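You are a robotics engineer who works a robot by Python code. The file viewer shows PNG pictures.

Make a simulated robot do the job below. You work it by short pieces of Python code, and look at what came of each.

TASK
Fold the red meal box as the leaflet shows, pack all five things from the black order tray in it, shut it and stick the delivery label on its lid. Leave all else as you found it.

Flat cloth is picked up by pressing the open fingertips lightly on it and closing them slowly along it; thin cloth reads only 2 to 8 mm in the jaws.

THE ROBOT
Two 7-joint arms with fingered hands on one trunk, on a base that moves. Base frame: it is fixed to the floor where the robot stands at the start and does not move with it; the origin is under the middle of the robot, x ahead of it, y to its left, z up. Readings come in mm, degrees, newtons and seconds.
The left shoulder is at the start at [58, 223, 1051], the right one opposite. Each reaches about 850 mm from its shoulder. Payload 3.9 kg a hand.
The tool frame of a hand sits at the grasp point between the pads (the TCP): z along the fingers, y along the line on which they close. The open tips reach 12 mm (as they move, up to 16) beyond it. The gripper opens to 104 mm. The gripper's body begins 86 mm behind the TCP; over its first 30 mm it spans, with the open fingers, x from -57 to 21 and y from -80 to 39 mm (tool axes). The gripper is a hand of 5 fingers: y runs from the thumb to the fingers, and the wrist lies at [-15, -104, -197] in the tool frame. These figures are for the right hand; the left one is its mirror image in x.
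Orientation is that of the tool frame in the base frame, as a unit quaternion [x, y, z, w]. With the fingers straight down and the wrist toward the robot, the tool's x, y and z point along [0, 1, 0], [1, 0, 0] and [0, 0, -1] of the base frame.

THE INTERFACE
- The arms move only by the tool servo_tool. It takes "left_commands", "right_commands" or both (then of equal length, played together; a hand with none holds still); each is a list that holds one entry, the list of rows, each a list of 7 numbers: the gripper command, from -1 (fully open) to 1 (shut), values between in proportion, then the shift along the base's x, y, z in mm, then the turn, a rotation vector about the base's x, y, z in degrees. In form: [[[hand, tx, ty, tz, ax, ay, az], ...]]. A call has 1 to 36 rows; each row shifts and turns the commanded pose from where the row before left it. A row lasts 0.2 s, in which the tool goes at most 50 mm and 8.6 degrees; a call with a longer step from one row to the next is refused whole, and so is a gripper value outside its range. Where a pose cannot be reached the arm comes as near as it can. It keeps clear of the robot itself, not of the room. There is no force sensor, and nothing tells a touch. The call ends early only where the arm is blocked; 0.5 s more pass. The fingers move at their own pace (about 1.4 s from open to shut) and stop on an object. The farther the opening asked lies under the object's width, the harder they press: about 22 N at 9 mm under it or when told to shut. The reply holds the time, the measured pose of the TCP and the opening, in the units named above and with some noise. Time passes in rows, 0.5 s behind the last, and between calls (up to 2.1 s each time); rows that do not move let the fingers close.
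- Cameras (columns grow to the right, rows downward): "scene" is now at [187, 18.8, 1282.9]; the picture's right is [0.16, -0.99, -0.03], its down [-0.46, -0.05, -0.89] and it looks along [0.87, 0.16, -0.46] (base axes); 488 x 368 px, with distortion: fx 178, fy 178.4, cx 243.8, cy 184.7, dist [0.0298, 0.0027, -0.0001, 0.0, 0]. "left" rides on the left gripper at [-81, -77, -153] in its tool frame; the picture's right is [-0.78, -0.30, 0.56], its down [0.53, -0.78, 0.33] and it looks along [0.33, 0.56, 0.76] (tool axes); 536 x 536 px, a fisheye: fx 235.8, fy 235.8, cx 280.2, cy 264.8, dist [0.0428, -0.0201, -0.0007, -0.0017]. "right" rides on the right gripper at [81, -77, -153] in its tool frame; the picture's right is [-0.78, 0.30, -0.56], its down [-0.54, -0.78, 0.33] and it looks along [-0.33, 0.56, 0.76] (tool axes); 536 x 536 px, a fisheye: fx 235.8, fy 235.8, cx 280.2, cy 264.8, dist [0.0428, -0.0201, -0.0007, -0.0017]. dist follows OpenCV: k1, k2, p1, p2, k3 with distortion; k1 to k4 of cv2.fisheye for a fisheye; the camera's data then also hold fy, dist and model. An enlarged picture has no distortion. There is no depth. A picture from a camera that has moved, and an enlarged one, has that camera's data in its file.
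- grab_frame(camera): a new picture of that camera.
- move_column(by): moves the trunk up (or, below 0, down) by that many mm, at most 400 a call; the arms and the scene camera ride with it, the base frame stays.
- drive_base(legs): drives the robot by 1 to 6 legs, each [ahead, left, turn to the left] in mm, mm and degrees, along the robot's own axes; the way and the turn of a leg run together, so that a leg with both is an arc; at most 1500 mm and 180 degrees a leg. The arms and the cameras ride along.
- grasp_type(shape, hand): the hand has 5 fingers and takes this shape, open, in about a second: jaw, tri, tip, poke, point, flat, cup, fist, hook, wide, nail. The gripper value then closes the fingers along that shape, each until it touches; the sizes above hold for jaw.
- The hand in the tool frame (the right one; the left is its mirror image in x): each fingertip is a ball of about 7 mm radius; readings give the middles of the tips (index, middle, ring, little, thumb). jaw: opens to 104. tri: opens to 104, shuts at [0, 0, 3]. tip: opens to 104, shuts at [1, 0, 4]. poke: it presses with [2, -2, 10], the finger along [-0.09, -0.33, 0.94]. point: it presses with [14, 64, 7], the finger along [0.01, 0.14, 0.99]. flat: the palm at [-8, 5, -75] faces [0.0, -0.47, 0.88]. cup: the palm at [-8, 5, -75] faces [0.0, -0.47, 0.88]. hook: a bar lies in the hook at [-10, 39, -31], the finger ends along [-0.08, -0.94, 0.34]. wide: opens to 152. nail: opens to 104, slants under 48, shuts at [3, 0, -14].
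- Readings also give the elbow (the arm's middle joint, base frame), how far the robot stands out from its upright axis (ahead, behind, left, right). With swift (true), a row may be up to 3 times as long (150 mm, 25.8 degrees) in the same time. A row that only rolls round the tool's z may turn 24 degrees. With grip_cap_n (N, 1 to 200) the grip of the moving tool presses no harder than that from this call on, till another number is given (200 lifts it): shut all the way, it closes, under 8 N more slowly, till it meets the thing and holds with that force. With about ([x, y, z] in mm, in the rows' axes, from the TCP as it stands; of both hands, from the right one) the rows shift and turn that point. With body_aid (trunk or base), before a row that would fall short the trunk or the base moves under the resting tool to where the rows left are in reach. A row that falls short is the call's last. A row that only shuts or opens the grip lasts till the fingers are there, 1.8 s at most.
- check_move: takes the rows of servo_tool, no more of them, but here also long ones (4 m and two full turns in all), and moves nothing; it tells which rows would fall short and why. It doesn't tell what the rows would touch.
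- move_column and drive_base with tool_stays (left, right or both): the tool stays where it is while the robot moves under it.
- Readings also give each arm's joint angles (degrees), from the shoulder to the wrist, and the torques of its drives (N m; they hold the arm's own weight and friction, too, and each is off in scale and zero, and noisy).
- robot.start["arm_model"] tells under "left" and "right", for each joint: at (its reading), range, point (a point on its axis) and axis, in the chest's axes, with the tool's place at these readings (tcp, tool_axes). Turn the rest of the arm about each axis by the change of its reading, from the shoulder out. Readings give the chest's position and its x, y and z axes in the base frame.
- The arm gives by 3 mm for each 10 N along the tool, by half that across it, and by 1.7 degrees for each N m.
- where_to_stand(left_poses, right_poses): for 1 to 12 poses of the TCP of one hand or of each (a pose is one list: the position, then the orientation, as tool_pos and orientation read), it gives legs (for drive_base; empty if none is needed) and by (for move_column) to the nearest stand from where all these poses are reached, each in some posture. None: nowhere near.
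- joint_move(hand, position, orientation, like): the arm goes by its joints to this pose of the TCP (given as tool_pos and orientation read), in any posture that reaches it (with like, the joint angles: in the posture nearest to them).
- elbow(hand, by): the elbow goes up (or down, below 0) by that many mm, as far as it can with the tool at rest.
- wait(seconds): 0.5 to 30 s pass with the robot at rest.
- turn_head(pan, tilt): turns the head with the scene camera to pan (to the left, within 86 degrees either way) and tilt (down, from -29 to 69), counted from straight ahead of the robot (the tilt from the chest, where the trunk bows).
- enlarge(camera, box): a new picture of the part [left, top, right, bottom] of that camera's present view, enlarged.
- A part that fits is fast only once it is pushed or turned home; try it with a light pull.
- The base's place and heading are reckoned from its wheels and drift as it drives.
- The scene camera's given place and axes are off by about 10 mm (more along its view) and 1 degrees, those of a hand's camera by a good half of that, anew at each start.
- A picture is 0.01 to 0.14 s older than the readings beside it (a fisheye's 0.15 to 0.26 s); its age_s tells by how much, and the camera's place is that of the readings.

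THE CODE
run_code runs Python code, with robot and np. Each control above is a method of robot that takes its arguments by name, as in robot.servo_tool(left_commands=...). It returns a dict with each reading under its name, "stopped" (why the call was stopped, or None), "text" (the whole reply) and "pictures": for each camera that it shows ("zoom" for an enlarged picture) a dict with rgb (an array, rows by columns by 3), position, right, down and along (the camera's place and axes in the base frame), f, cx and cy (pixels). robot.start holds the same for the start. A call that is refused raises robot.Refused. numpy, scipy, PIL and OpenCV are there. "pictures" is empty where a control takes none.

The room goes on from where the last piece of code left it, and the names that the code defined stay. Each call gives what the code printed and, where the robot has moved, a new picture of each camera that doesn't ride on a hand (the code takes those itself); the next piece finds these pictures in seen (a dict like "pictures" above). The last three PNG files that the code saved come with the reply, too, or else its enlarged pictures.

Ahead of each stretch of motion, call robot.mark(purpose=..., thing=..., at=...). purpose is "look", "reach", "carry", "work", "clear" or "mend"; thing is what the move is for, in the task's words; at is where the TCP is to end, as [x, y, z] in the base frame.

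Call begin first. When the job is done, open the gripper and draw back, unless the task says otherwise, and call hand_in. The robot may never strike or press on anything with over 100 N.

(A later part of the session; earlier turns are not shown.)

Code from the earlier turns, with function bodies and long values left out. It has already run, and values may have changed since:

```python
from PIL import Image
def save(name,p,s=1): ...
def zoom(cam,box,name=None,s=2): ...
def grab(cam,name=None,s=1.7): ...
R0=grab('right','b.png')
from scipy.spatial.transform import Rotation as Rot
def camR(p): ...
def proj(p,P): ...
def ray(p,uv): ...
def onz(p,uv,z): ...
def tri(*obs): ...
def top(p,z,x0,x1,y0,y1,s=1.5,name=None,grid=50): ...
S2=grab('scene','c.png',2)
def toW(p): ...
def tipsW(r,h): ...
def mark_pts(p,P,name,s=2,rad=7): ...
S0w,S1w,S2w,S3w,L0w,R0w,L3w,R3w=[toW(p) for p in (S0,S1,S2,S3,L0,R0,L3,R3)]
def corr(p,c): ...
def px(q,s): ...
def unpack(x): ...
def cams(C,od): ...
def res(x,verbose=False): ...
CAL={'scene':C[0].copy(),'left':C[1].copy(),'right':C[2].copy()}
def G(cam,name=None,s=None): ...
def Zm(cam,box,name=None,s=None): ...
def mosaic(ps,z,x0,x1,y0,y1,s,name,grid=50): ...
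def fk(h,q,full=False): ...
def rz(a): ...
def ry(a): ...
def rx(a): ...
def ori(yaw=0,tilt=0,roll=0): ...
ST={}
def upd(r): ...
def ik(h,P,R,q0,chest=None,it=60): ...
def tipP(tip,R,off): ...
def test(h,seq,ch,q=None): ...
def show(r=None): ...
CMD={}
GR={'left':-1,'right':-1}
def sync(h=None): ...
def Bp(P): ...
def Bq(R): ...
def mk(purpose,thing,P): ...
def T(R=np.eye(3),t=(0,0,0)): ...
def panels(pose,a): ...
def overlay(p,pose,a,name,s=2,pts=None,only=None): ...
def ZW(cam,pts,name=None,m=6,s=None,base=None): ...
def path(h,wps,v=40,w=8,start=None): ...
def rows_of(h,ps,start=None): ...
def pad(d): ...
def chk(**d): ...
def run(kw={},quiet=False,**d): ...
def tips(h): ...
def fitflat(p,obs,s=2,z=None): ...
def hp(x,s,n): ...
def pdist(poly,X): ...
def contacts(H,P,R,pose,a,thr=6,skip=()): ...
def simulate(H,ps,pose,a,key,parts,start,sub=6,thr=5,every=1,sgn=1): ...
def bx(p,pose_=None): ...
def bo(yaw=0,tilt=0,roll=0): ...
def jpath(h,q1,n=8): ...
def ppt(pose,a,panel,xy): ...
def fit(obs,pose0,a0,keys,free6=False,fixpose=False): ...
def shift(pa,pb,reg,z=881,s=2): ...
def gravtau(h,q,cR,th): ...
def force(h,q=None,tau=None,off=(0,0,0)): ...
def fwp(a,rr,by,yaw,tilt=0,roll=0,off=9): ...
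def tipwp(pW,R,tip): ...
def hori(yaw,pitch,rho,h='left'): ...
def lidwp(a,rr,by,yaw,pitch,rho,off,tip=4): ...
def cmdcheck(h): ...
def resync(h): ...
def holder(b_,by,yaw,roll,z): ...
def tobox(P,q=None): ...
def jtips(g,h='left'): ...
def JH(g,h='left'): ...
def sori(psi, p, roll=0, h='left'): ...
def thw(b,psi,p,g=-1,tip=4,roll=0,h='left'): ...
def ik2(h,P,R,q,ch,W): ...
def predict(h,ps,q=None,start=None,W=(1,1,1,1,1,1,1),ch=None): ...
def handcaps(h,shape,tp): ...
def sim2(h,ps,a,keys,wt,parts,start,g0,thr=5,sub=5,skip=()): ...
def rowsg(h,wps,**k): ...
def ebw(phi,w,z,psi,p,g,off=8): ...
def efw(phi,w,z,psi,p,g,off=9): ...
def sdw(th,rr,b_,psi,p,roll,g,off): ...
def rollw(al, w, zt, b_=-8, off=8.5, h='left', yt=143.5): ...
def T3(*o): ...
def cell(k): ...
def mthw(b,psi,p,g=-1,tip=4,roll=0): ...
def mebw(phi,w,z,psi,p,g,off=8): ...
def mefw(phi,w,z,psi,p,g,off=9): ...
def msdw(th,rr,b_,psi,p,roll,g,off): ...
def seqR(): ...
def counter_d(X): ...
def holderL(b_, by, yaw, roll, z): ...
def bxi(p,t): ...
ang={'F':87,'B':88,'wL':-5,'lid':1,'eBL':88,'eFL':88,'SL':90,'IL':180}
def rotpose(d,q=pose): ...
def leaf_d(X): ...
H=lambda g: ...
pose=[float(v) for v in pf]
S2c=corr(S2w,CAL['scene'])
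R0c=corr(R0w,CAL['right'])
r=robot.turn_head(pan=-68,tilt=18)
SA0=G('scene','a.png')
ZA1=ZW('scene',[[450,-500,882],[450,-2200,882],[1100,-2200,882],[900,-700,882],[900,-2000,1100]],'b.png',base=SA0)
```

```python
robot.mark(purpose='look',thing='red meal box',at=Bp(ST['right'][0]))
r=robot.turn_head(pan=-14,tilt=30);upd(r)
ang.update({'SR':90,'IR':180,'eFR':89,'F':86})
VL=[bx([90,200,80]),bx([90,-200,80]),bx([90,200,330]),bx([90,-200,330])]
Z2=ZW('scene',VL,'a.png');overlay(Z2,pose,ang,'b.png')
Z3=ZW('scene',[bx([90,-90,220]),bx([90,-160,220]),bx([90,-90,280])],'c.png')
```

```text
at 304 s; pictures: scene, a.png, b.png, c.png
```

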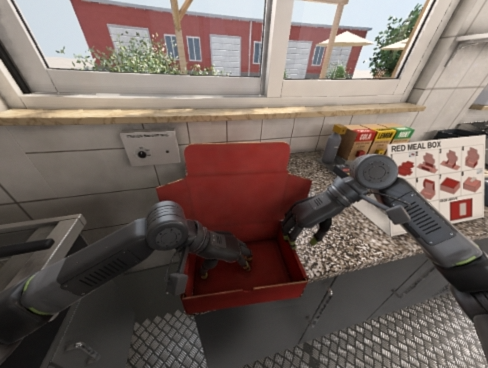

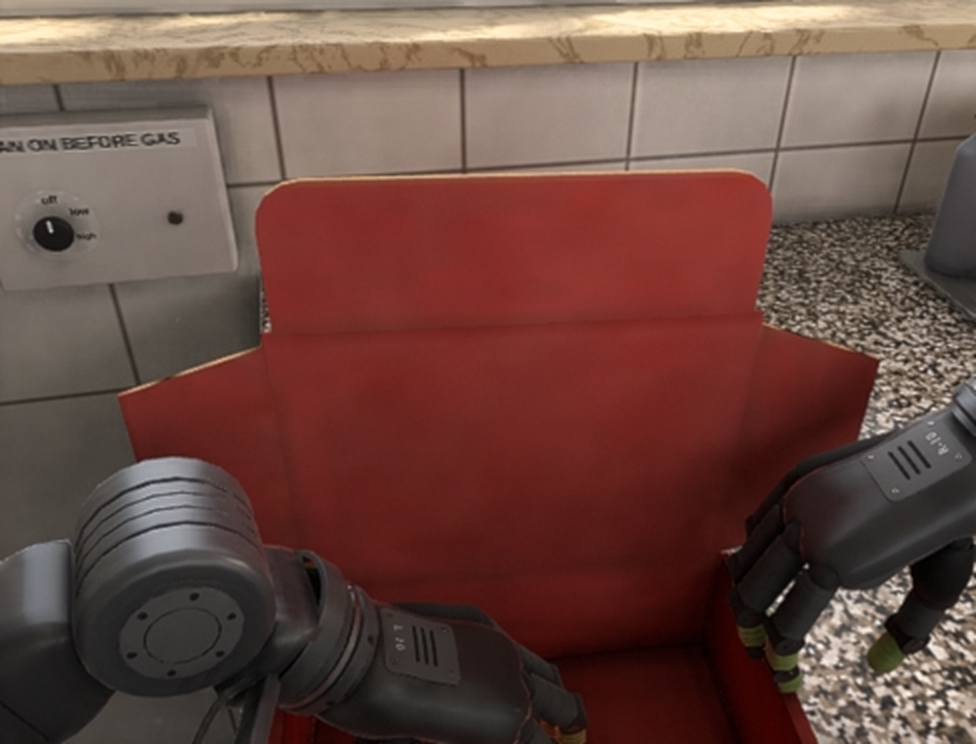

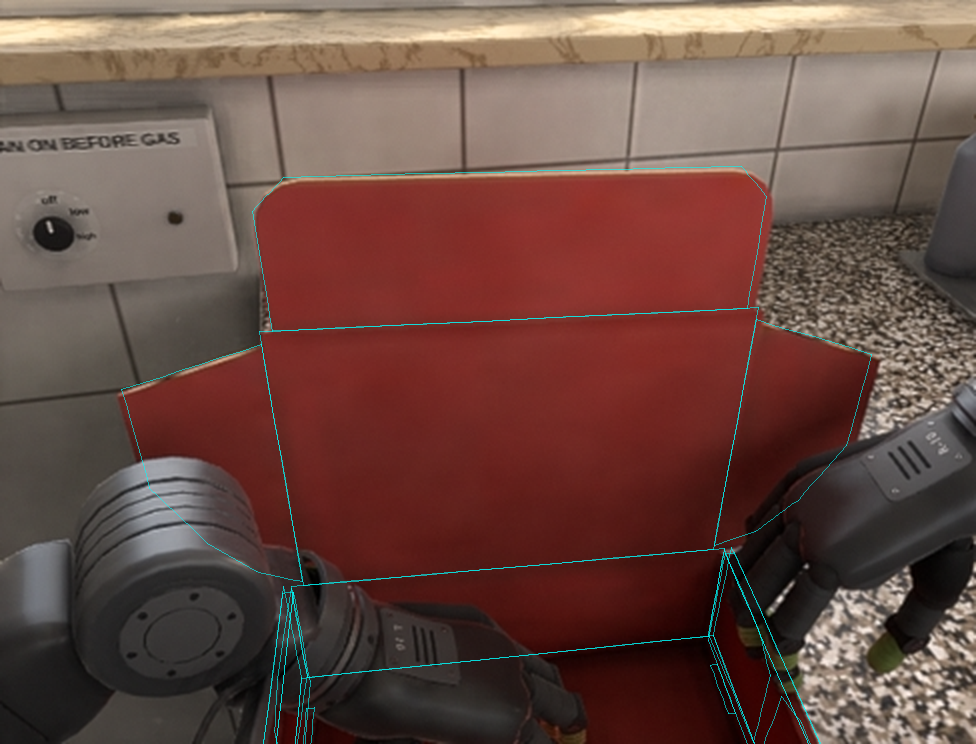

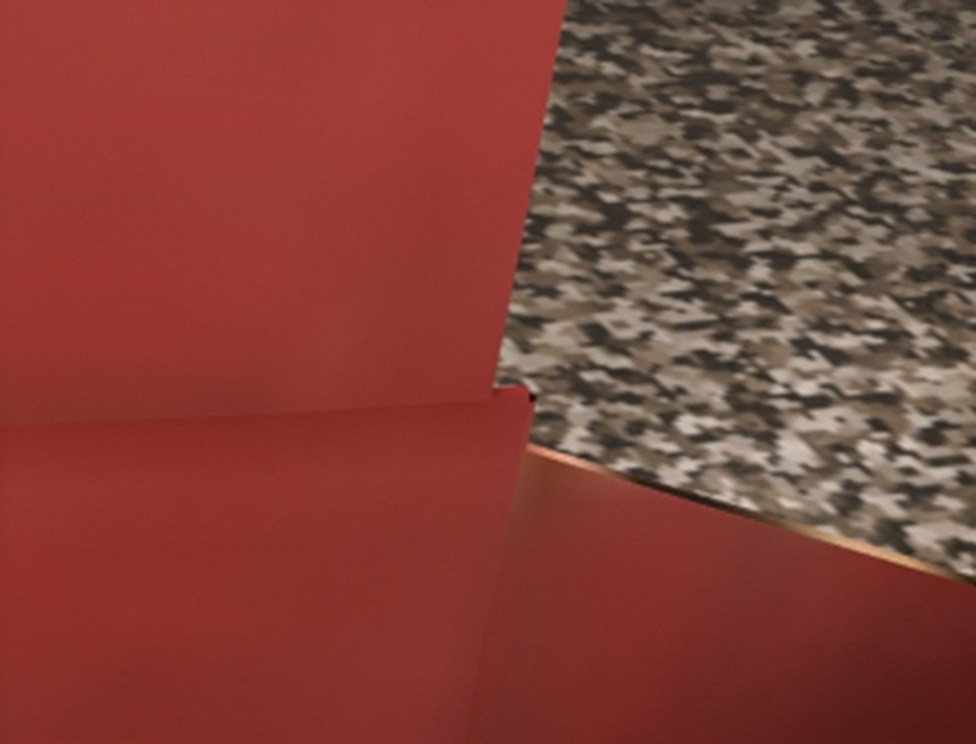

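```python
ang.update({'B':88,'lid':1.5,'wR':0,'wL':-5})
pose=[pose[0],pose[1]-1.5,pose[2]]
def wgw(w,d,u,psi,p,g,off=8.5,h='right'):
    c,s=np.cos(np.radians(w)),np.sin(np.radians(w));b=[90-d*s+off*c,123+d*c+off*s,78+u]
    return mthw(b,psi,p,g,tip=0) if h=='right' else thw(b,psi,p,g,tip=0)
P0_,R0_=CMD['right']
Rm=Rot.from_rotvec(Rot.from_matrix(sori(98,48,0,'right')@R0_.T).as_rotvec()*.55).as_matrix()@R0_
WA=[(P0_+[0,0,20],R0_,0.2),(bx([10,-222,140]),Rm,-0.1),mthw([92,222,150],-97,48,-0.3,tip=0),mthw([110,205,150],-98,48,-0.3,tip=0),wgw(-6,52,74,-98,48,-0.3,12)]
WB=[wgw(15,52,74,-98,48,-0.3),wgw(35,52,74,-96,48,-0.3),wgw(55,52,74,-94,48,-0.3)]
WC=[wgw(78,52,76,-92,48,-0.3),wgw(100,52,78,-90,48,-0.3)]
ps=rowsg('right',WA+WB+WC,v=30)
sim2('right',ps,ang,['wR'],[1],['wR'],CMD['right'],GR['right'],thr=12)
for q,e,pts in predict('right',ps)[::2]:
    fa=np.linspace(pts[3],pts[5],12);print(np.round(q),round(e,1),np.round(pts[3]),np.round(pts[5]),round(leaf_d(fa).min()),round(counter_d(fa).min()))
```

```text
0 [  -7. -156.  103.] 0.2 {'wR': 0} [('spR', 'mid', 9.0), ('IR', 'mid', 9.0), ('spR', 'idx', 9.2), ('IR', 'idx', 9.2), ('SR', 'mid', 9.8), ('SR', 'idx', 9.9)]
1 [  -5. -165.  108.] 0.16 {'wR': 0} []
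2 [  -2. -175.  113.] 0.11 {'wR': 0} []
3 [   0. -184.  119.] 0.07 {'wR': 0} []
4 [   3. -194.  124.] 0.03 {'wR': 0} []
5 [   5. -203.  129.] -0.01 {'wR': 0} [('wR', 'lit', 9.0)]
6 [   8. -213.  135.] -0.06 {'wR': 0} []
7 [  10. -222.  140.] -0.1 {'wR': 0} []
8 [  17. -224.  141.] -0.13 {'wR': 0} []
9 [  24. -226.  143.] -0.17 {'wR': 0} []
10 [  31. -228.  144.] -0.2 {'wR': 0} []
11 [  39. -230.  146.] -0.23 {'wR': 0} []
12 [  46. -232.  147.] -0.27 {'wR': 0} []
13 [  53. -234.  148.] -0.3 {'wR': 0} []
14 [  71. -217.  148.] -0.3 {'wR': 0} []
15 [  70. -202.  149.] -0.3 {'wR': 0} [('wR', 'idx', 10.8)]
16 [  68. -186.  150.] -0.3 {'wR': 0} [('wR', 'idx', 9.5), ('wR', 'mid', 11.8)]
17 [  46. -188.  150.] -0.3 {'wR': 14} [('wR', 'idx', -0.2), ('wR', 'mid', 5.2)]
18 [  28. -182.  150.] -0.3 {'wR': 34} [('wR', 'idx', -0.2), ('wR', 'mid', 8.3)]
19 [  13. -170.  150.] -0.3 {'wR': 54} [('wR', 'idx', -0.2), ('wR', 'mid', 10.8)]
20 [   1. -150.  152.] -0.3 {'wR': 77} [('wR', 'idx', -0.1)]
21 [  -3. -129.  154.] -0.3 {'wR': 99} [('wR', 'idx', -0.1)]
[ 51.  58. -21. 113. 105. -97. -37.] 0.1 [ 353.  181. 1014.] [ 562.  320. 1185.] 281 208
[ 46.  62. -16. 111. 108. -93. -30.] 0.1 [ 330.  167. 1021.] [ 557.  283. 1185.] 277 225
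[ 41.  67. -11. 109. 112. -87. -22.] 0.1 [ 304.  154. 1032.] [ 548.  249. 1184.] 259 242
[ 33.  73.  -5. 107. 115. -81. -14.] 0.1 [ 276.  143. 1047.] [ 536.  219. 1184.] 248 261
[ 24.  77.   1. 107. 117. -74.  -6.] 0.0 [ 255.  136. 1061.] [ 526.  201. 1180.] 243 272
[ 16.  79.   7. 107. 115. -68.   6.] 0.0 [ 243.  133. 1067.] [ 519.  195. 1175.] 241 274
[  9.  79.  14. 108. 111. -64.  20.] 0.0 [ 235.  133. 1066.] [ 513.  195. 1171.] 244 274
[ 28.  80.  -8. 107. 109. -59.  28.] 0.2 [ 253.  133. 1077.] [ 532.  209. 1169.] 238 270
[ 34.  77. -12. 111. 103. -60.  36.] 0.1 [ 268.  137. 1064.] [ 532.  241. 1171.] 259 265
[ 24. 102. -18. 121. 122. -36.  29.] 0.0 [ 209.  132. 1187.] [ 487.  252. 1171.] 295 292
[ 21. 112. -19. 131. 117. -23.  43.] 0.0 [ 195.  148. 1241.] [ 453.  293. 1173.] 344 299
at 304 s; pictures: none, as the robot has not moved
```

```python
mk('reach','right wing of the lid',WA[-1][0])
pa=rowsg('right',WA,v=36,w=8.4)
pl=path('left',[(None,None,None,len(pa)-2),(CMD['left'][0]+[0,0,-5],None,None,2)])
r=run(right=pa,left=pl,quiet=True)
mk('work','right wing of the lid',WC[-1][0])
r=run(right=rowsg('right',WB,v=30));print(force('left'),force('right'))
Z2=ZW('scene',VL+[bx([-90,-130,0])]);overlay(Z2,pose,{**ang,'wR':54},'a.png',pts=tips('right'));R2=G('right');overlay(R2,pose,{**ang,'wR':54},'b.png',1.8)
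```

```text
left t=310.3 P=[575.1 622.3 892.7] open=91.5 jaw q=[69, 22, -66, 108, 75, -71, -15] elb=[ 489. 1010.  995.] dP=[-1.  -3.3 10.8] dR=[-0.7 -0.5  0.3]
right t=310.3 P=[ 576.3  409.1 1035.6] open=69.7 jaw q=[0, 76, 25, 127, 96, -60, 49] elb=[ 225.  136. 1052.] dP=[ 1.9 -1.1  0.8] dR=[-0.2 -0.5 -0.5]
(array([  4. ,  -3.4, -20.4]), array([ 1.5, -0.2, -1.5, -0.2,  0.2, -0.1, -0. ])) (array([-5.3, -2.8, -1.6]), array([-0.4,  2.3, -0.4, -0.3,  0.9,  0.8,  0. ]))
at 312 s; pictures: scene, a.png, b.png
```

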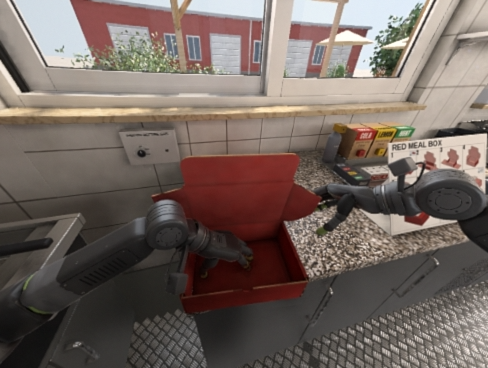

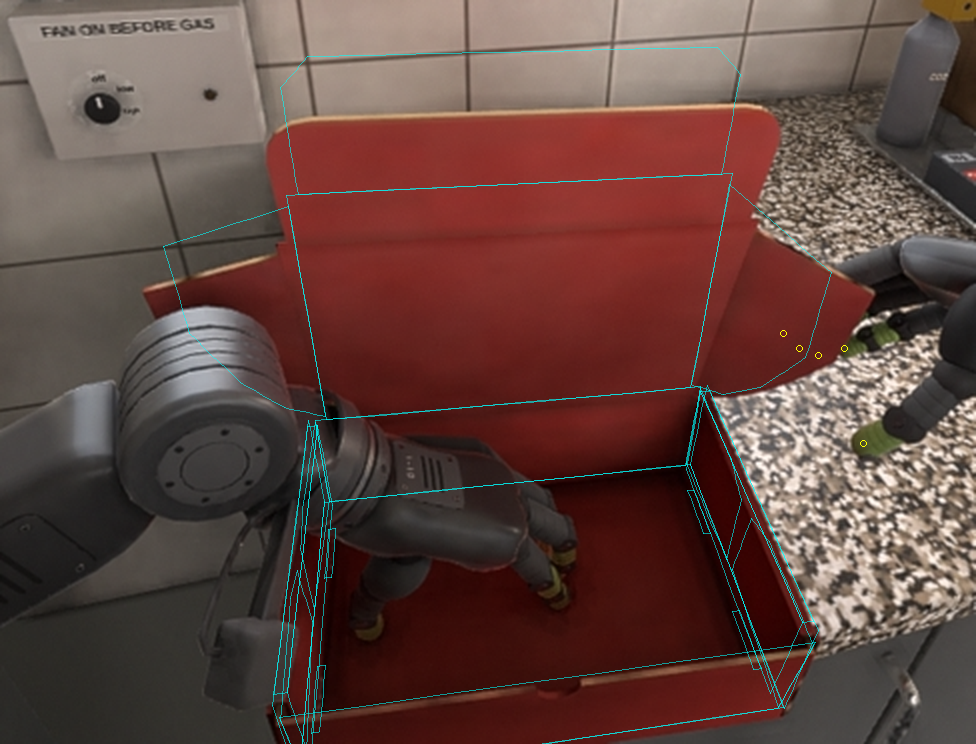

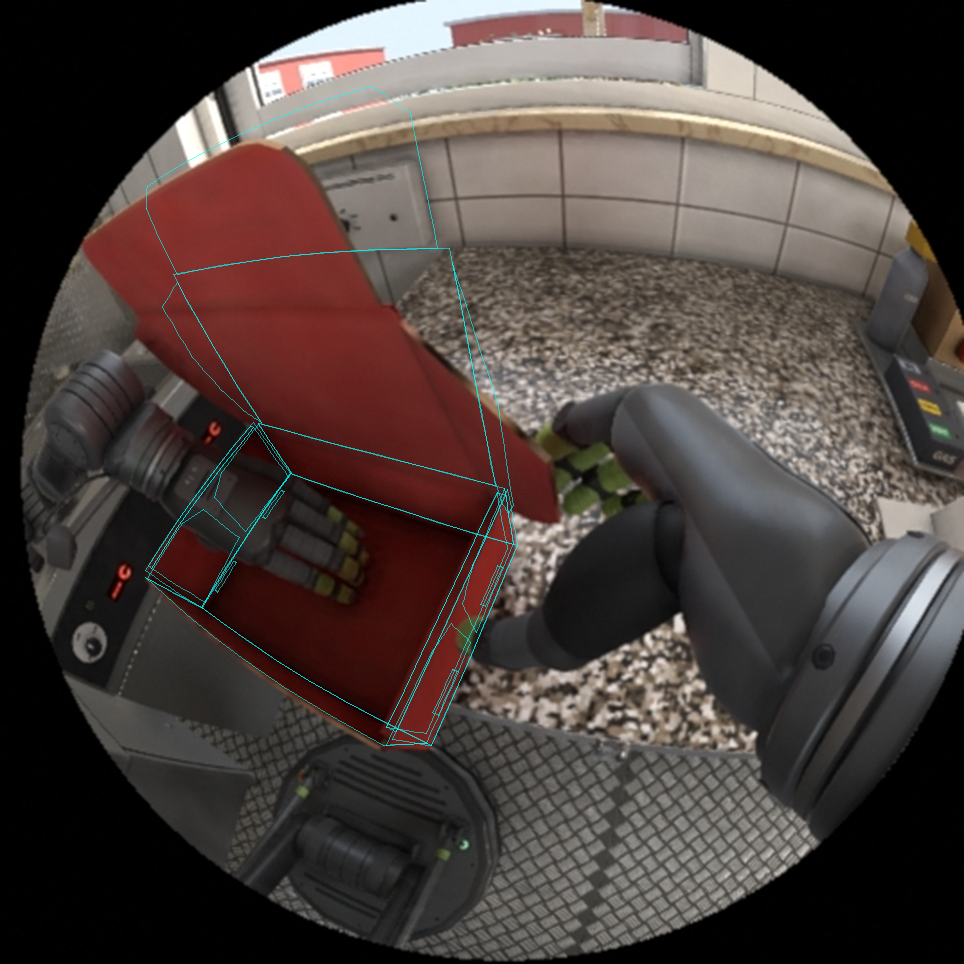

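```python
obs=[(Z2,2,(759,229),'lid',(169,-123)),(Z2,2,(278,241),'lid',(169,123)),(Z2,2,(873,289),'wR',(137,-70)),(Z2,2,(143,291),'wL',(137,70)),(R2,1.8,(396,308),'lid',(169,-123)),(R2,1.8,(553,463),'wR',(137,-70)),(R2,1.8,(559,521),'wR',(75,-70)),(R2,1.8,(134,332),'wL',(137,70)),(Z2,2,(749,105),'tuck',(75,-102)),(Z2,2,(298,119),'tuck',(75,102))]
pf,af=fit(obs,pose,{**ang,'lid':20,'wR':20,'tuck':0},['lid','wR','wL','tuck'],fixpose=True)
print(np.round(tobox(tips('right')),1))
L2=G('left');overlay(L2,pose,af,'a.png',1.8);overlay(R2,pose,af,'b.png',1.8)
zc=ZW('right',[bx([100,200,100]),bx([-50,100,100]),bx([100,100,280]),bx([-50,200,280])],'c.png')
```

```text
pose [576.7 580.1  -5. ] {'F': 86.0, 'B': 88.0, 'wL': -4.1, 'lid': 16.2, 'eBL': 88.0, 'eFL': 88.0, 'SL': 90.0, 'IL': 180.0, 'eBR': 89.0, 'eFR': 89.0, 'SR': 90.0, 'IR': 180.0, 'wR': 26.8, 'tuck': -5.5} res [3.7 4.2 5.2 2.1 1.6 1.2 2.5 2.9 3.1 0.4]
[[  58.8 -161.9  151.7]
 [  55.8 -173.3  140.8]
 [  56.6 -188.5  132.1]
 [  60.4 -207.9  133.3]
 [ -27.  -170.4  148.5]]
at 315 s; pictures: a.png, b.png, c.png
```

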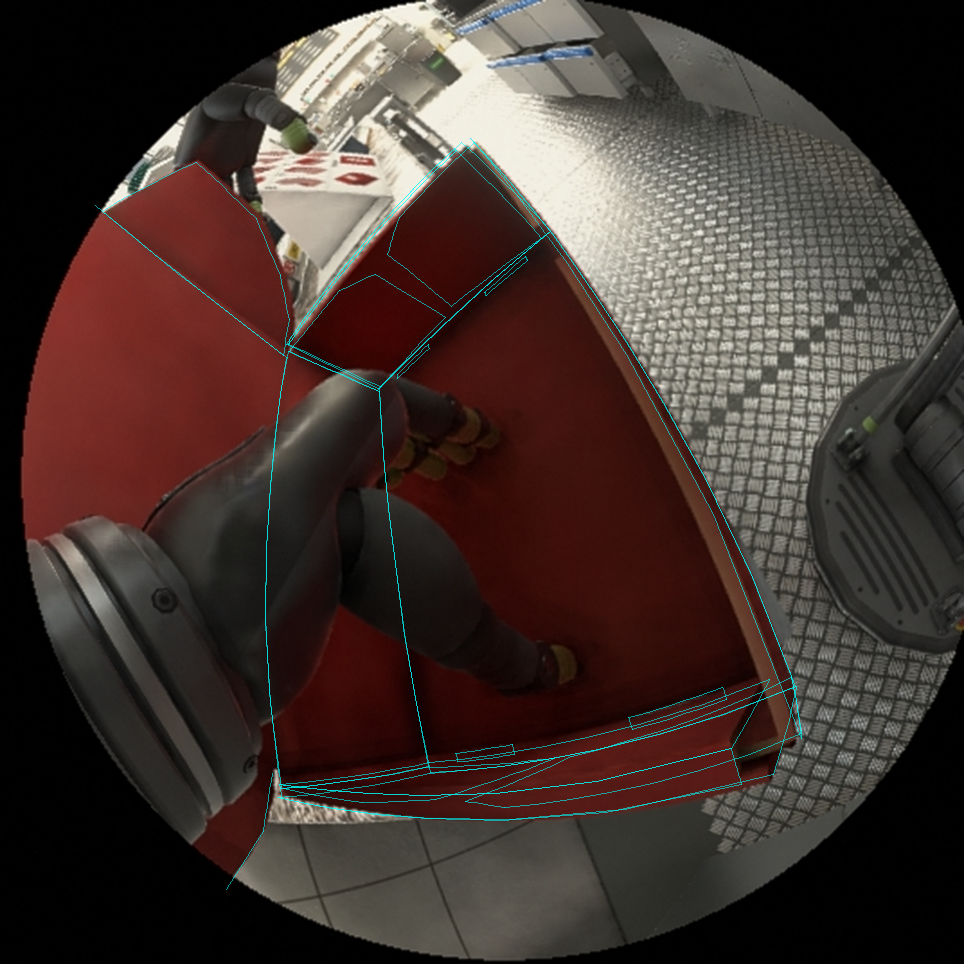

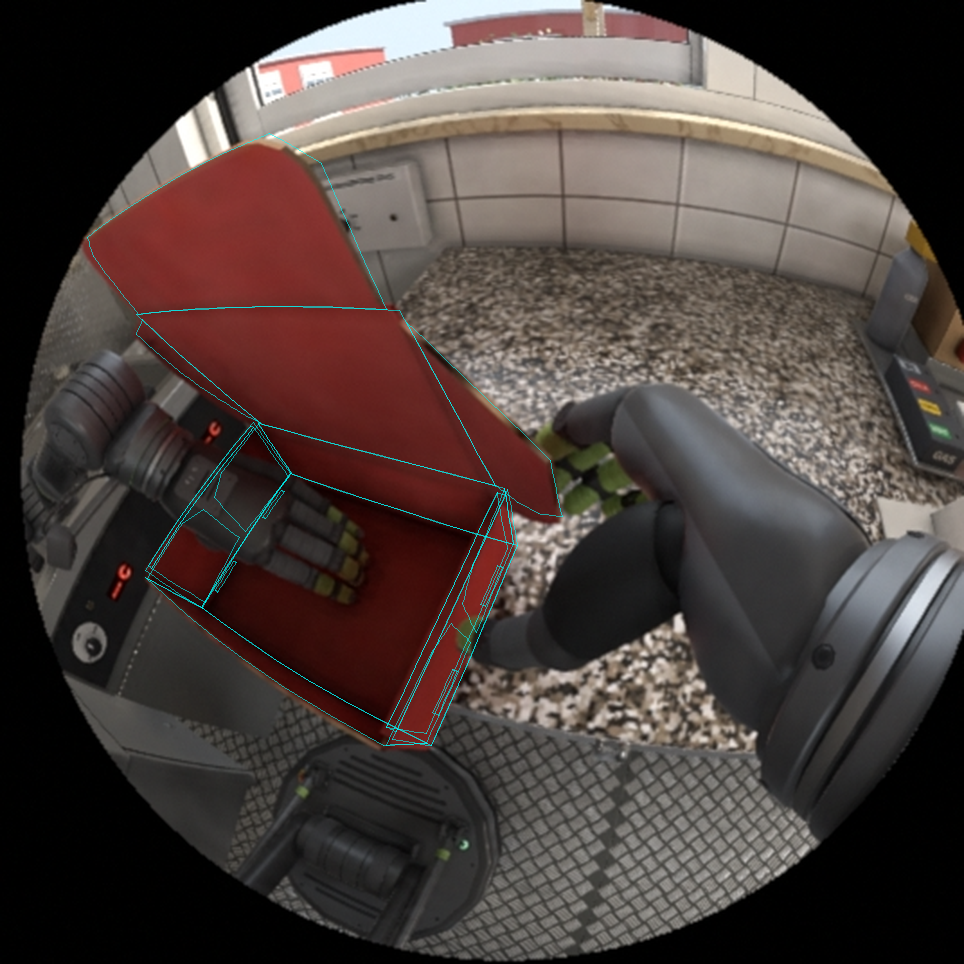

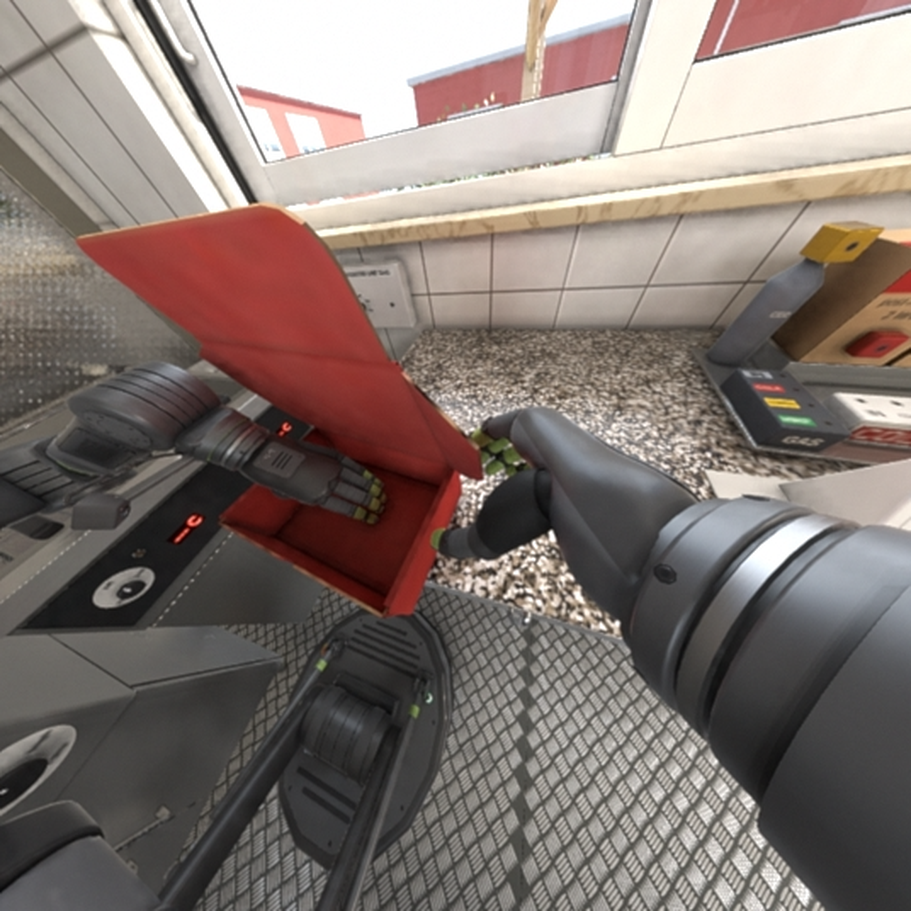

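```python
WC=[wgw(68,50,68,-93,48,-0.3),wgw(84,52,70,-91,48,-0.3),wgw(102,53,74,-90,48,-0.3)]
r=run(right=rowsg('right',WC,v=16));print(force('left'),force('right'),np.round(tobox(tips('right')),1))
aa={**ang,'wR':101,'lid':2}
Z2=ZW('scene',VL+[bx([-90,-130,0])]);overlay(Z2,pose,aa,'a.png',pts=tips('right'));R2=G('right');overlay(R2,pose,aa,'b.png',1.8);L2=G('left')
```

```text
left t=318.6 P=[574.6 622.4 893. ] open=91.9 jaw q=[69, 22, -66, 108, 74, -71, -15] elb=[ 492. 1009.  994.] dP=[-1.5 -3.2 11.1] dR=[-0.7 -0.4  0.3]
right t=318.6 P=[ 561.6  451.8 1035.8] open=69.7 jaw q=[1, 82, 20, 136, 86, -55, 67] elb=[ 229.  129. 1080.] dP=[-0.1 -1.9  1. ] dR=[-0.3 -0.4 -0.5]
(array([  3. ,   1. , -20.8]), array([ 1.5, -0.3, -1.4, -0.2,  0.2, -0.2, -0. ])) (array([-3.5, -3.1, -1.4]), array([-0.1,  2.5, -0.5, -0.1,  0.5,  0.9, -0.1])) [[  36.4 -122.4  152.7]
 [  37.1 -134.8  140.9]
 [  36.8 -150.1  132.3]
 [  39.3 -169.7  133.4]
 [ -45.3 -126.2  148.7]]
at 321 s; pictures: scene, a.png, b.png
```

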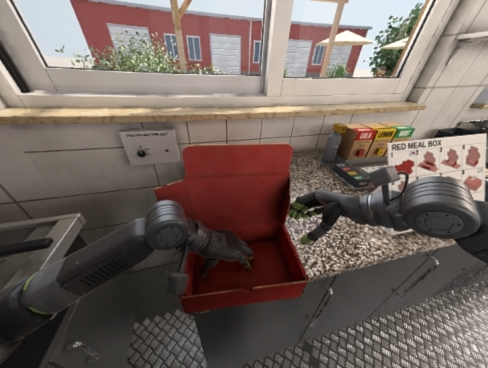

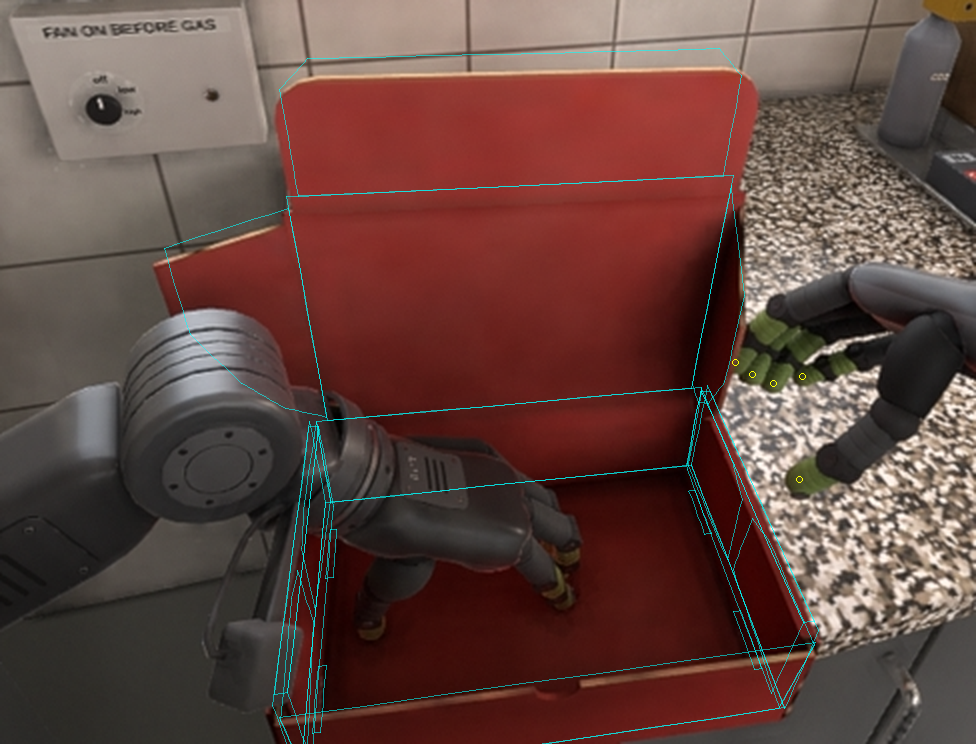

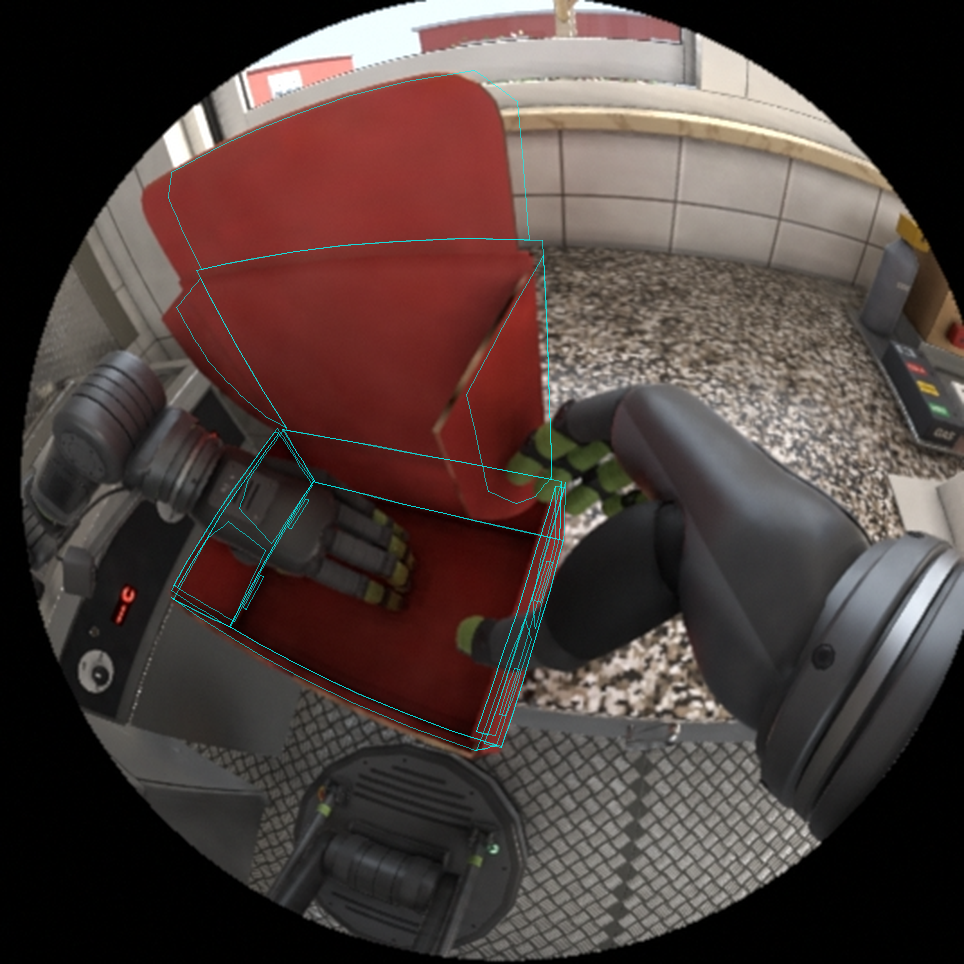

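```python
obs=[(Z2,2,(745,192),'lid',(169,-123)),(Z2,2,(286,213),'lid',(169,123)),(Z2,2,(153,267),'wL',(137,70)),(R2,1.8,(533,251),'lid',(169,-123)),(R2,1.8,(435,430),'wR',(137,-70)),(R2,1.8,(467,513),'wR',(75,-70)),(R2,1.8,(163,317),'wL',(137,70))]
pf,af=fit(obs,pose,{**ang,'lid':7,'wR':104},['lid','wR','wL'],fixpose=True)
ang.update({'lid':6,'wR':72,'wL':-5})
HR=holder(-10,-32,50,-5,883)
Rn=Rot.from_rotvec(Rot.from_matrix(HR[1]@CMD['right'][1].T).as_rotvec()*.35).as_matrix()@CMD['right'][1]
RA_=[wgw(70,50,74,-90,48,-0.3,13)+(3,),mthw([-14,160,150],-88,50,-0.2,tip=0),(bx([-48,-100,135]),Rn,-0.2),(bx([-26,-40,110]),HR[1],-0.6),(HR[0]+[0,0,8],HR[1],-1),(HR[0],HR[1],-1)]
pr=rowsg('right',RA_,v=36,w=8.4)
Pl,Rl=CMD['left']
Rm=Rot.from_rotvec(Rot.from_matrix(sori(-98,48,0)@Rl.T).as_rotvec()*.55).as_matrix()@Rl
LA_=[(Pl,Rl,-1,2),(Pl+[-14,0,50],Rl,-0.8,2),(bx([-28,70,112]),Rl,-0.4,2),(bx([-10,215,145]),Rm,-0.2),thw([92,224,150],-97,48,-0.3,tip=0),thw([112,205,148],-98,48,-0.3,tip=0),wgw(-10,52,68,-98,48,-0.3,12,'left')]
pl=rowsg('left',LA_,v=36,w=8.4);print(len(pr),len(pl))
def handdist(a,b,ga,gb):
    A_=JH(ga,'left');B_=JH(gb,'right');X=a[0]+A_[0]@a[1].T;Y=b[0]+B_[0]@b[1].T
    return round(float((np.linalg.norm(X[:,None]-Y[None],axis=2)-A_[1][:,None]-B_[1][None]).min()))
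n=max(len(pl),len(pr))
for i in range(n):
    a=pl[min(i,len(pl)-1)];b=pr[min(i,len(pr)-1)]
    print(i,np.round(tobox(a[0])),[c for c in contacts(JH(a[2]),a[0],a[1],pose,ang,9) if c[0] not in('floor','counter')],'|',np.round(tobox(b[0])),[c for c in contacts(H(b[2]),b[0],b[1],pose,ang,9) if c[0] not in('floor','counter')],handdist(a,b,a[2],b[2]))
LB_=[wgw(w,d,u,psi,48,-0.3,8.5,'left') for w,d,u,psi in((15,52,68,-98),(35,52,68,-96),(52,50,66,-94),(68,50,68,-93),(84,52,70,-91),(101,53,74,-90))]
for q,e,pts in predict('left',rowsg('left',LA_+LB_,v=36,w=8.4))[::3]: print(np.round(q),round(e,1),np.round(pts[3]),np.round(pts[5]))
for q,e,pts in predict('right',pr)[::3]: print(np.round(q),round(e,1),np.round(pts[3]),np.round(pts[5]))
```

```text
pose [576.7 580.1  -5. ] {'F': 86.0, 'B': 88.0, 'wL': -3.7, 'lid': 8.0, 'eBL': 88.0, 'eFL': 88.0, 'SL': 90.0, 'IL': 180.0, 'eBR': 89.0, 'eFR': 89.0, 'SR': 90.0, 'IR': 180.0, 'wR': 108.6} res [0.5 2.4 1.6 3.  1.1 4.  2.2]
18 19
0 [-5. 45. -3.] [] | [  -0. -138.  150.] [('wR', 'idx', -7.9), ('wR', 'mid', -2.1)] 150
1 [-5. 45. -3.] [] | [   3. -149.  150.] [('wR', 'idx', -2.7)] 158
2 [-12.  45.  22.] [] | [   7. -159.  150.] [('wR', 'idx', 8.6)] 152
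3 [-19.  44.  47.] [] | [ -22. -162.  149.] [('wR', 'idx', 3.6)] 139
4 [-23.  57.  80.] [] | [ -52. -166.  149.] [] 144
5 [-28.  70. 112.] [] | [ -51. -144.  144.] [] 129
6 [-25.  94. 118.] [] | [ -49. -122.  140.] [('wR', 'mid', -1.1), ('wR', 'ring', 4.4)] 133
7 [-22. 118. 123.] [] | [ -48. -100.  135.] [('wR', 'lit', -3.1), ('wR', 'ring', 6.5)] 139
8 [-19. 142. 128.] [] | [-44. -90. 131.] [('wR', 'palm', 1.2), ('wR', 'lit', 1.9)] 157
9 [-16. 167. 134.] [] | [-41. -80. 127.] [('wR', 'palm', 5.7)] 170
10 [-13. 191. 140.] [] | [-37. -70. 122.] [] 184
11 [-10. 215. 145.] [] | [-33. -60. 118.] [] 197
12 [  3. 219. 146.] [] | [-30. -50. 114.] [] 190
13 [ 15. 223. 146.] [] | [-26. -40. 110.] [] 183
14 [ 28. 227. 147.] [] | [-20. -38.  76.] [] 193
15 [ 40. 232. 148.] [] | [-14. -36.  43.] [] 208
16 [ 53. 236. 148.] [] | [ -8. -33.   9.] [] 228
17 [ 73. 217. 146.] [] | [ -8. -33.   1.] [] 219
18 [ 72. 185. 144.] [] | [ -8. -33.   1.] [] 187
[ 68.  22. -66. 107.  75. -71. -17.] 0.2 [ 486. 1008.  991.] [ 576.  732. 1079.]
[ 73.  22. -63. 110.  78. -75. -12.] 0.1 [ 497. 1006. 1015.] [ 562.  732. 1129.]
[ 77.  29. -55. 114.  88. -80.  -5.] 0.1 [ 489. 1046. 1044.] [ 559.  792. 1193.]
[ 71.  44. -46. 117.  94. -75.   7.] 0.1 [ 437. 1116. 1036.] [ 564.  889. 1192.]
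[ 66.  54. -41. 116.  96. -70.  21.] 0.1 [ 392. 1156. 1038.] [ 566.  956. 1185.]
[ 64.  55. -41. 114.  90. -64.  43.] 0.0 [ 383. 1161. 1036.] [ 575.  970. 1172.]
[ 67.  46. -46. 111.  80. -64.  56.] 0.2 [ 421. 1128. 1027.] [ 595.  921. 1165.]
[ 65.  51. -45. 126.  72. -65.  72.] 0.1 [ 400. 1146. 1028.] [ 527.  906. 1163.]
[ 68.  44. -48. 132.  62. -73.  87.] 0.1 [ 430. 1119. 1026.] [ 492.  860. 1171.]
[  1.  81.  21. 134.  89. -55.  64.] 0.1 [ 225.  129. 1073.] [ 448.  309. 1171.]
[ -4.  70.  34. 136.  89. -69.  60.] 0.0 [ 210.  142. 1015.] [ 422.  291. 1173.]
[ -1.  80.  26. 142.  88. -61.  57.] 0.0 [ 223.  129. 1072.] [ 414.  338. 1179.]
[-12. 114.  25. 141.  89. -35.  50.] 0.0 [ 267.  156. 1248.] [ 444.  394. 1187.]
[-21. 131.  33. 138.  87. -31.  43.] 0.0 [ 322.  212. 1313.] [ 465.  449. 1191.]
[-39. 136.  36. 136.  60. -31.  58.] 0.0 [ 389.  235. 1288.] [ 483.  472. 1124.]
at 321 s; pictures: none, as the robot has not moved
```

```python
ang.update({'lid':7,'wR':75})
Rn=Rot.from_rotvec(Rot.from_matrix(HR[1]@CMD['right'][1].T).as_rotvec()*.3).as_matrix()@CMD['right'][1]
RA_=[wgw(70,50,74,-90,48,-0.3,13)+(3,),mthw([-22,162,150],-88,50,0.1,tip=0),(bx([-72,-112,135]),Rn,0.2)]
RB_=[(bx([-45,-50,118]),HR[1],-0.1),(bx([-16,-33,70]),HR[1],-0.8),(HR[0]+[0,0,8],HR[1],-1),(HR[0],HR[1],-1)]
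pr=rowsg('right',RA_,v=36,w=8.4)
LA_=[(Pl,Rl,-1,2),(Pl+[-14,0,50],Rl,-0.8,2),(bx([-28,60,110]),Rl,-0.4,2),(bx([-26,105,122]),Rot.from_rotvec(Rot.from_matrix(Rm@Rl.T).as_rotvec()*.3).as_matrix()@Rl,-0.3)]
pl=rowsg('left',LA_,v=36,w=8.4);print(len(pr),len(pl))
for P,R,g in rowsg('right',RA_+RB_,v=15)[4:]:
    c=[c for c in contacts(H(g),P,R,pose,ang,9) if c[0] not in('floor','counter')]
    if c: print(np.round(tobox(P)),c)
print([contacts(JH(g),P,R,pose,ang,9) for P,R,g in pl[3:]])
mk('clear','right wing of the lid',pr[-1][0])
r=run(right=pr,left=pl)
if not r['stopped']:
    mk('reach','left wing of the lid',pl[-1][0])
    r=robot.drive_base(legs=[[20,-230,0]],tool_stays='both');upd(r);show();print(r['robot x, y, heading'],ST['chest'][0])
for h in('left','right'): CMD[h]=(CMD[h][0]+cmdcheck(h),CMD[h][1])
Z2=ZW('scene',VL+[bx([-90,-130,0]),bx([-90,130,0])]);overlay(Z2,pose,ang,'a.png',pts=tips('right'));R2=G('right');overlay(R2,pose,ang,'b.png',1.8)
```

```text
8 8
[ -17. -163.  150.] [('wR', 'idx', 7.8)]
[[], [], [], [], []]
left t=323.8 P=[ 556.5  663.6 1000.5] open=72.4 jaw q=[77, 27, -56, 115, 86, -80, -4] elb=[ 495. 1035. 1042.] dP=[ -3.5 -23.4  -6. ] dR=[ 2.8 -3.6 -5.8]
right t=323.8 P=[ 505.2  446.3 1025.7] open=42.5 jaw q=[-6, 68, 37, 144, 89, -72, 56] elb=[ 209.  145. 1014.] dP=[ 10.  -28.5   6.2] dR=[ 5.9  2.2 -7.9]
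left t=324.4 P=[556.6 666.2 999.5] open=72.4 jaw q=[77, 27, -55, 115, 86, -80, -4] elb=[ 498. 1039. 1043.] dP=[ -3.5 -20.8  -7. ] dR=[ 2.8 -3.6 -5.8]
right t=324.4 P=[ 505.3  446.3 1025.7] open=42.5 jaw q=[-6, 68, 37, 144, 89, -72, 56] elb=[ 209.  145. 1014.] dP=[ 10.1 -28.6   6.2] dR=[ 5.9  2.2 -7.9]
[27.6, 700.3, 12.6] [ 170.7  677.6 1127.3]
at 324 s; pictures: scene, a.png, b.png
```

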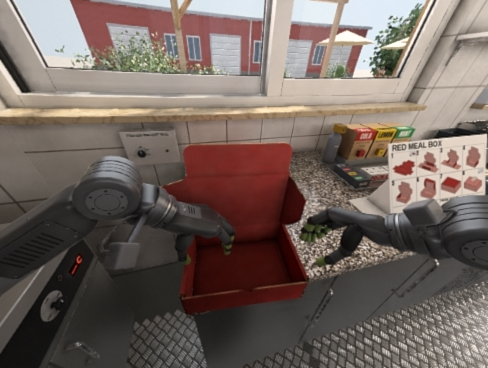

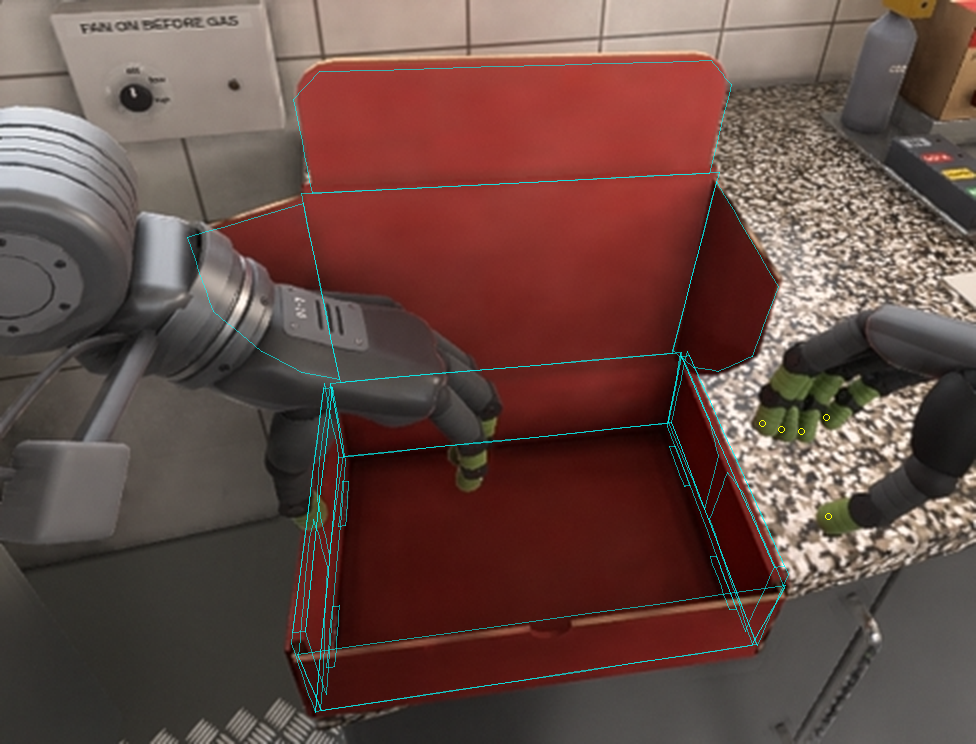

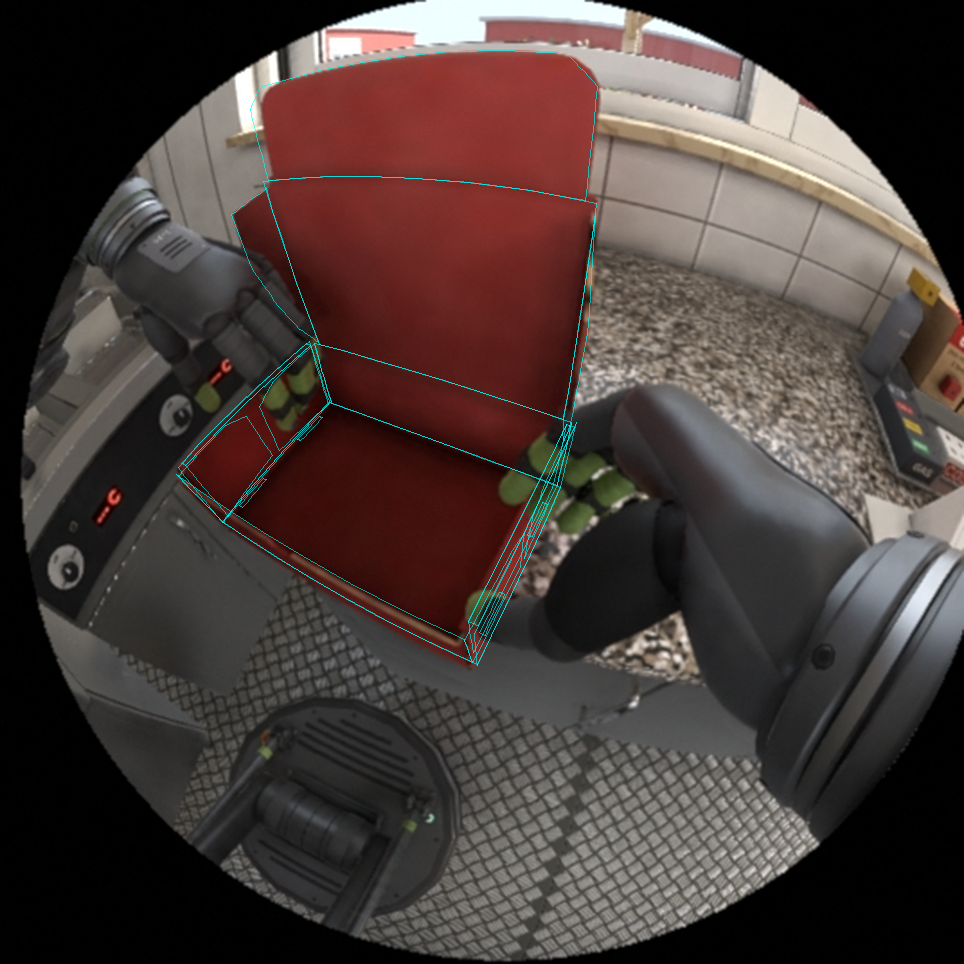

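```python
print(r['text'][:400]);print(r['stopped'])
for h in('left','right'): resync(h)
print(np.round(tobox(CMD['left'][0])),np.round(tobox(CMD['right'][0])),GR)
HR=holder(-8,-40,80,-5,882)
def slerp(Ra,Rb,t): return Rot.from_rotvec(Rot.from_matrix(Rb@Ra.T).as_rotvec()*t).as_matrix()@Ra
Rc=CMD['right'][1];Plc,Rlc=CMD['left']
RA_=[(bx([-58,-112,132]),slerp(Rc,HR[1],.4),0.2),(bx([-40,-62,116]),slerp(Rc,HR[1],.85),-0.1),(bx([-18,-43,70]),HR[1],-0.7),(HR[0]+[0,0,26],HR[1],-1)]
pr=rowsg('right',RA_,v=36,w=8.4)
LA_=[(bx([-24,150,130]),slerp(Rl,Rm,.55),-0.3,5)]
pl=rowsg('left',LA_,v=36,w=8.4);print(len(pr),len(pl))
for i in range(max(len(pl),len(pr))):
    a=pl[min(i,len(pl)-1)];b=pr[min(i,len(pr)-1)]
    print(i,[c for c in contacts(JH(a[2]),a[0],a[1],pose,ang,9)],'|',np.round(tobox(b[0])),[c for c in contacts(H(b[2]),b[0],b[1],pose,ang,9)],handdist(a,b,a[2],b[2]))
for q,e,pts in predict('right',pr): print(np.round(q),round(e,1),np.round(pts[3]),np.round(pts[5]))
q,e,pts=predict('left',pl)[-1];print(np.round(q),np.round(pts[3]))
chk(left=pl,right=pr)
```

```text
time_s: 324.4
left_tool_pos: [403.2, 768.8, 999.5]
left_orientation: [0.988, 0.152, 0.02, 0.021]
left_opening: 72.4
left_shape: jaw
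left_fingertips: [[-6.0, 41.7, 4.7], [10.3, 42.5, 3.8], [27.6, 43.2, -0.4], [43.2, 44.2, -12.5], [-0.3, -43.4, 3.5]]
left_joint angles: [76.8, 27.0, -55.4, 115.0, 86.1, -80.3, -3.6]
left_joint torques: [14.58, 0.13, 6.79, 0.39, 0.19, 0.93, -0.08]
left_elbow: [266.8, 1
None
[-27.  82. 117.] [ -60. -141.  142.] {'left': -0.3, 'right': 0.2}
13 5
0 [] | [ -60. -134.  139.] [('wR', 'mid', 9.0)] 152
1 [] | [ -59. -127.  137.] [('wR', 'ring', 8.4)] 159
2 [] | [ -59. -119.  134.] [('wR', 'ring', 6.8), ('wR', 'lit', 6.9)] 166
3 [] | [ -58. -112.  132.] [('wR', 'lit', -0.1)] 171
4 [] | [ -54. -102.  129.] [('wR', 'palm', -1.2), ('wR', 'lit', 4.8)] 172
5 [] | [-51. -92. 126.] [('wR', 'palm', 6.2)] 157
6 [] | [-47. -82. 122.] [] 141
7 [] | [-44. -72. 119.] [] 125
8 [] | [-40. -62. 116.] [] 109
9 [] | [-29. -53.  93.] [] 94
10 [] | [-18. -43.  70.] [('wR', 'wrist', 8.5)] 83
11 [] | [-12. -42.  48.] [('wR', 'wrist', -3.1)] 89
12 [] | [ -6. -40.  26.] [('wR', 'wrist', -12.5)] 100
[ -5.  72.  33. 142.  91. -68.  48.] 0.1 [ 213.  140. 1029.] [ 405.  322. 1176.]
[ -3.  76.  29. 141.  93. -64.  40.] 0.0 [ 219.  134. 1051.] [ 416.  327. 1177.]
[ -1.  81.  24. 140.  97. -59.  33.] 0.0 [ 225.  129. 1081.] [ 427.  333. 1179.]
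[ -0.  90.  19. 139. 101. -51.  24.] 0.0 [ 230.  126. 1126.] [ 437.  341. 1182.]
[ -5. 100.  19. 137. 108. -41.  15.] 0.0 [ 241.  133. 1185.] [ 450.  352. 1183.]
[-12. 107.  23. 136. 112. -37.   6.] 0.0 [ 258.  143. 1218.] [ 462.  365. 1185.]
[-17. 112.  28. 135. 116. -35.  -2.] 0.0 [ 276.  154. 1239.] [ 473.  378. 1186.]
[-22. 116.  32. 133. 119. -34.  -9.] 0.0 [ 295.  165. 1253.] [ 484.  393. 1188.]
[-26. 120.  36. 132. 120. -34. -15.] 0.0 [ 314.  176. 1264.] [ 494.  408. 1190.]
[-33. 124.  38. 130. 119. -31. -20.] 0.0 [ 341.  190. 1269.] [ 510.  422. 1170.]
[-39. 128.  39. 127. 118. -29. -25.] 0.0 [ 368.  206. 1269.] [ 525.  437. 1151.]
[-42. 130.  38. 126. 115. -26. -25.] 0.1 [ 381.  212. 1264.] [ 532.  438. 1129.]
[-45. 132.  37. 125. 113. -22. -25.] 0.1 [ 394.  218. 1258.] [ 538.  438. 1108.]
[ 71.  40. -47. 118.  92. -77.   5.] [ 449. 1102. 1035.]
every row is in reach
left fingertips at the last pose, as now bent (base frame): [[416.0, 797.0, 1017.0], [430.0, 806.0, 1014.0], [445.0, 815.0, 1016.0], [459.0, 825.0, 1026.0], [374.0, 870.0, 1006.0]]
right fingertips at the last pose, as now bent (base frame): [[437.0, 678.0, 906.0], [454.0, 677.0, 908.0], [470.0, 676.0, 913.0], [483.0, 679.0, 926.0], [440.0, 620.0, 907.0]]
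at 324 s; pictures: scene
```

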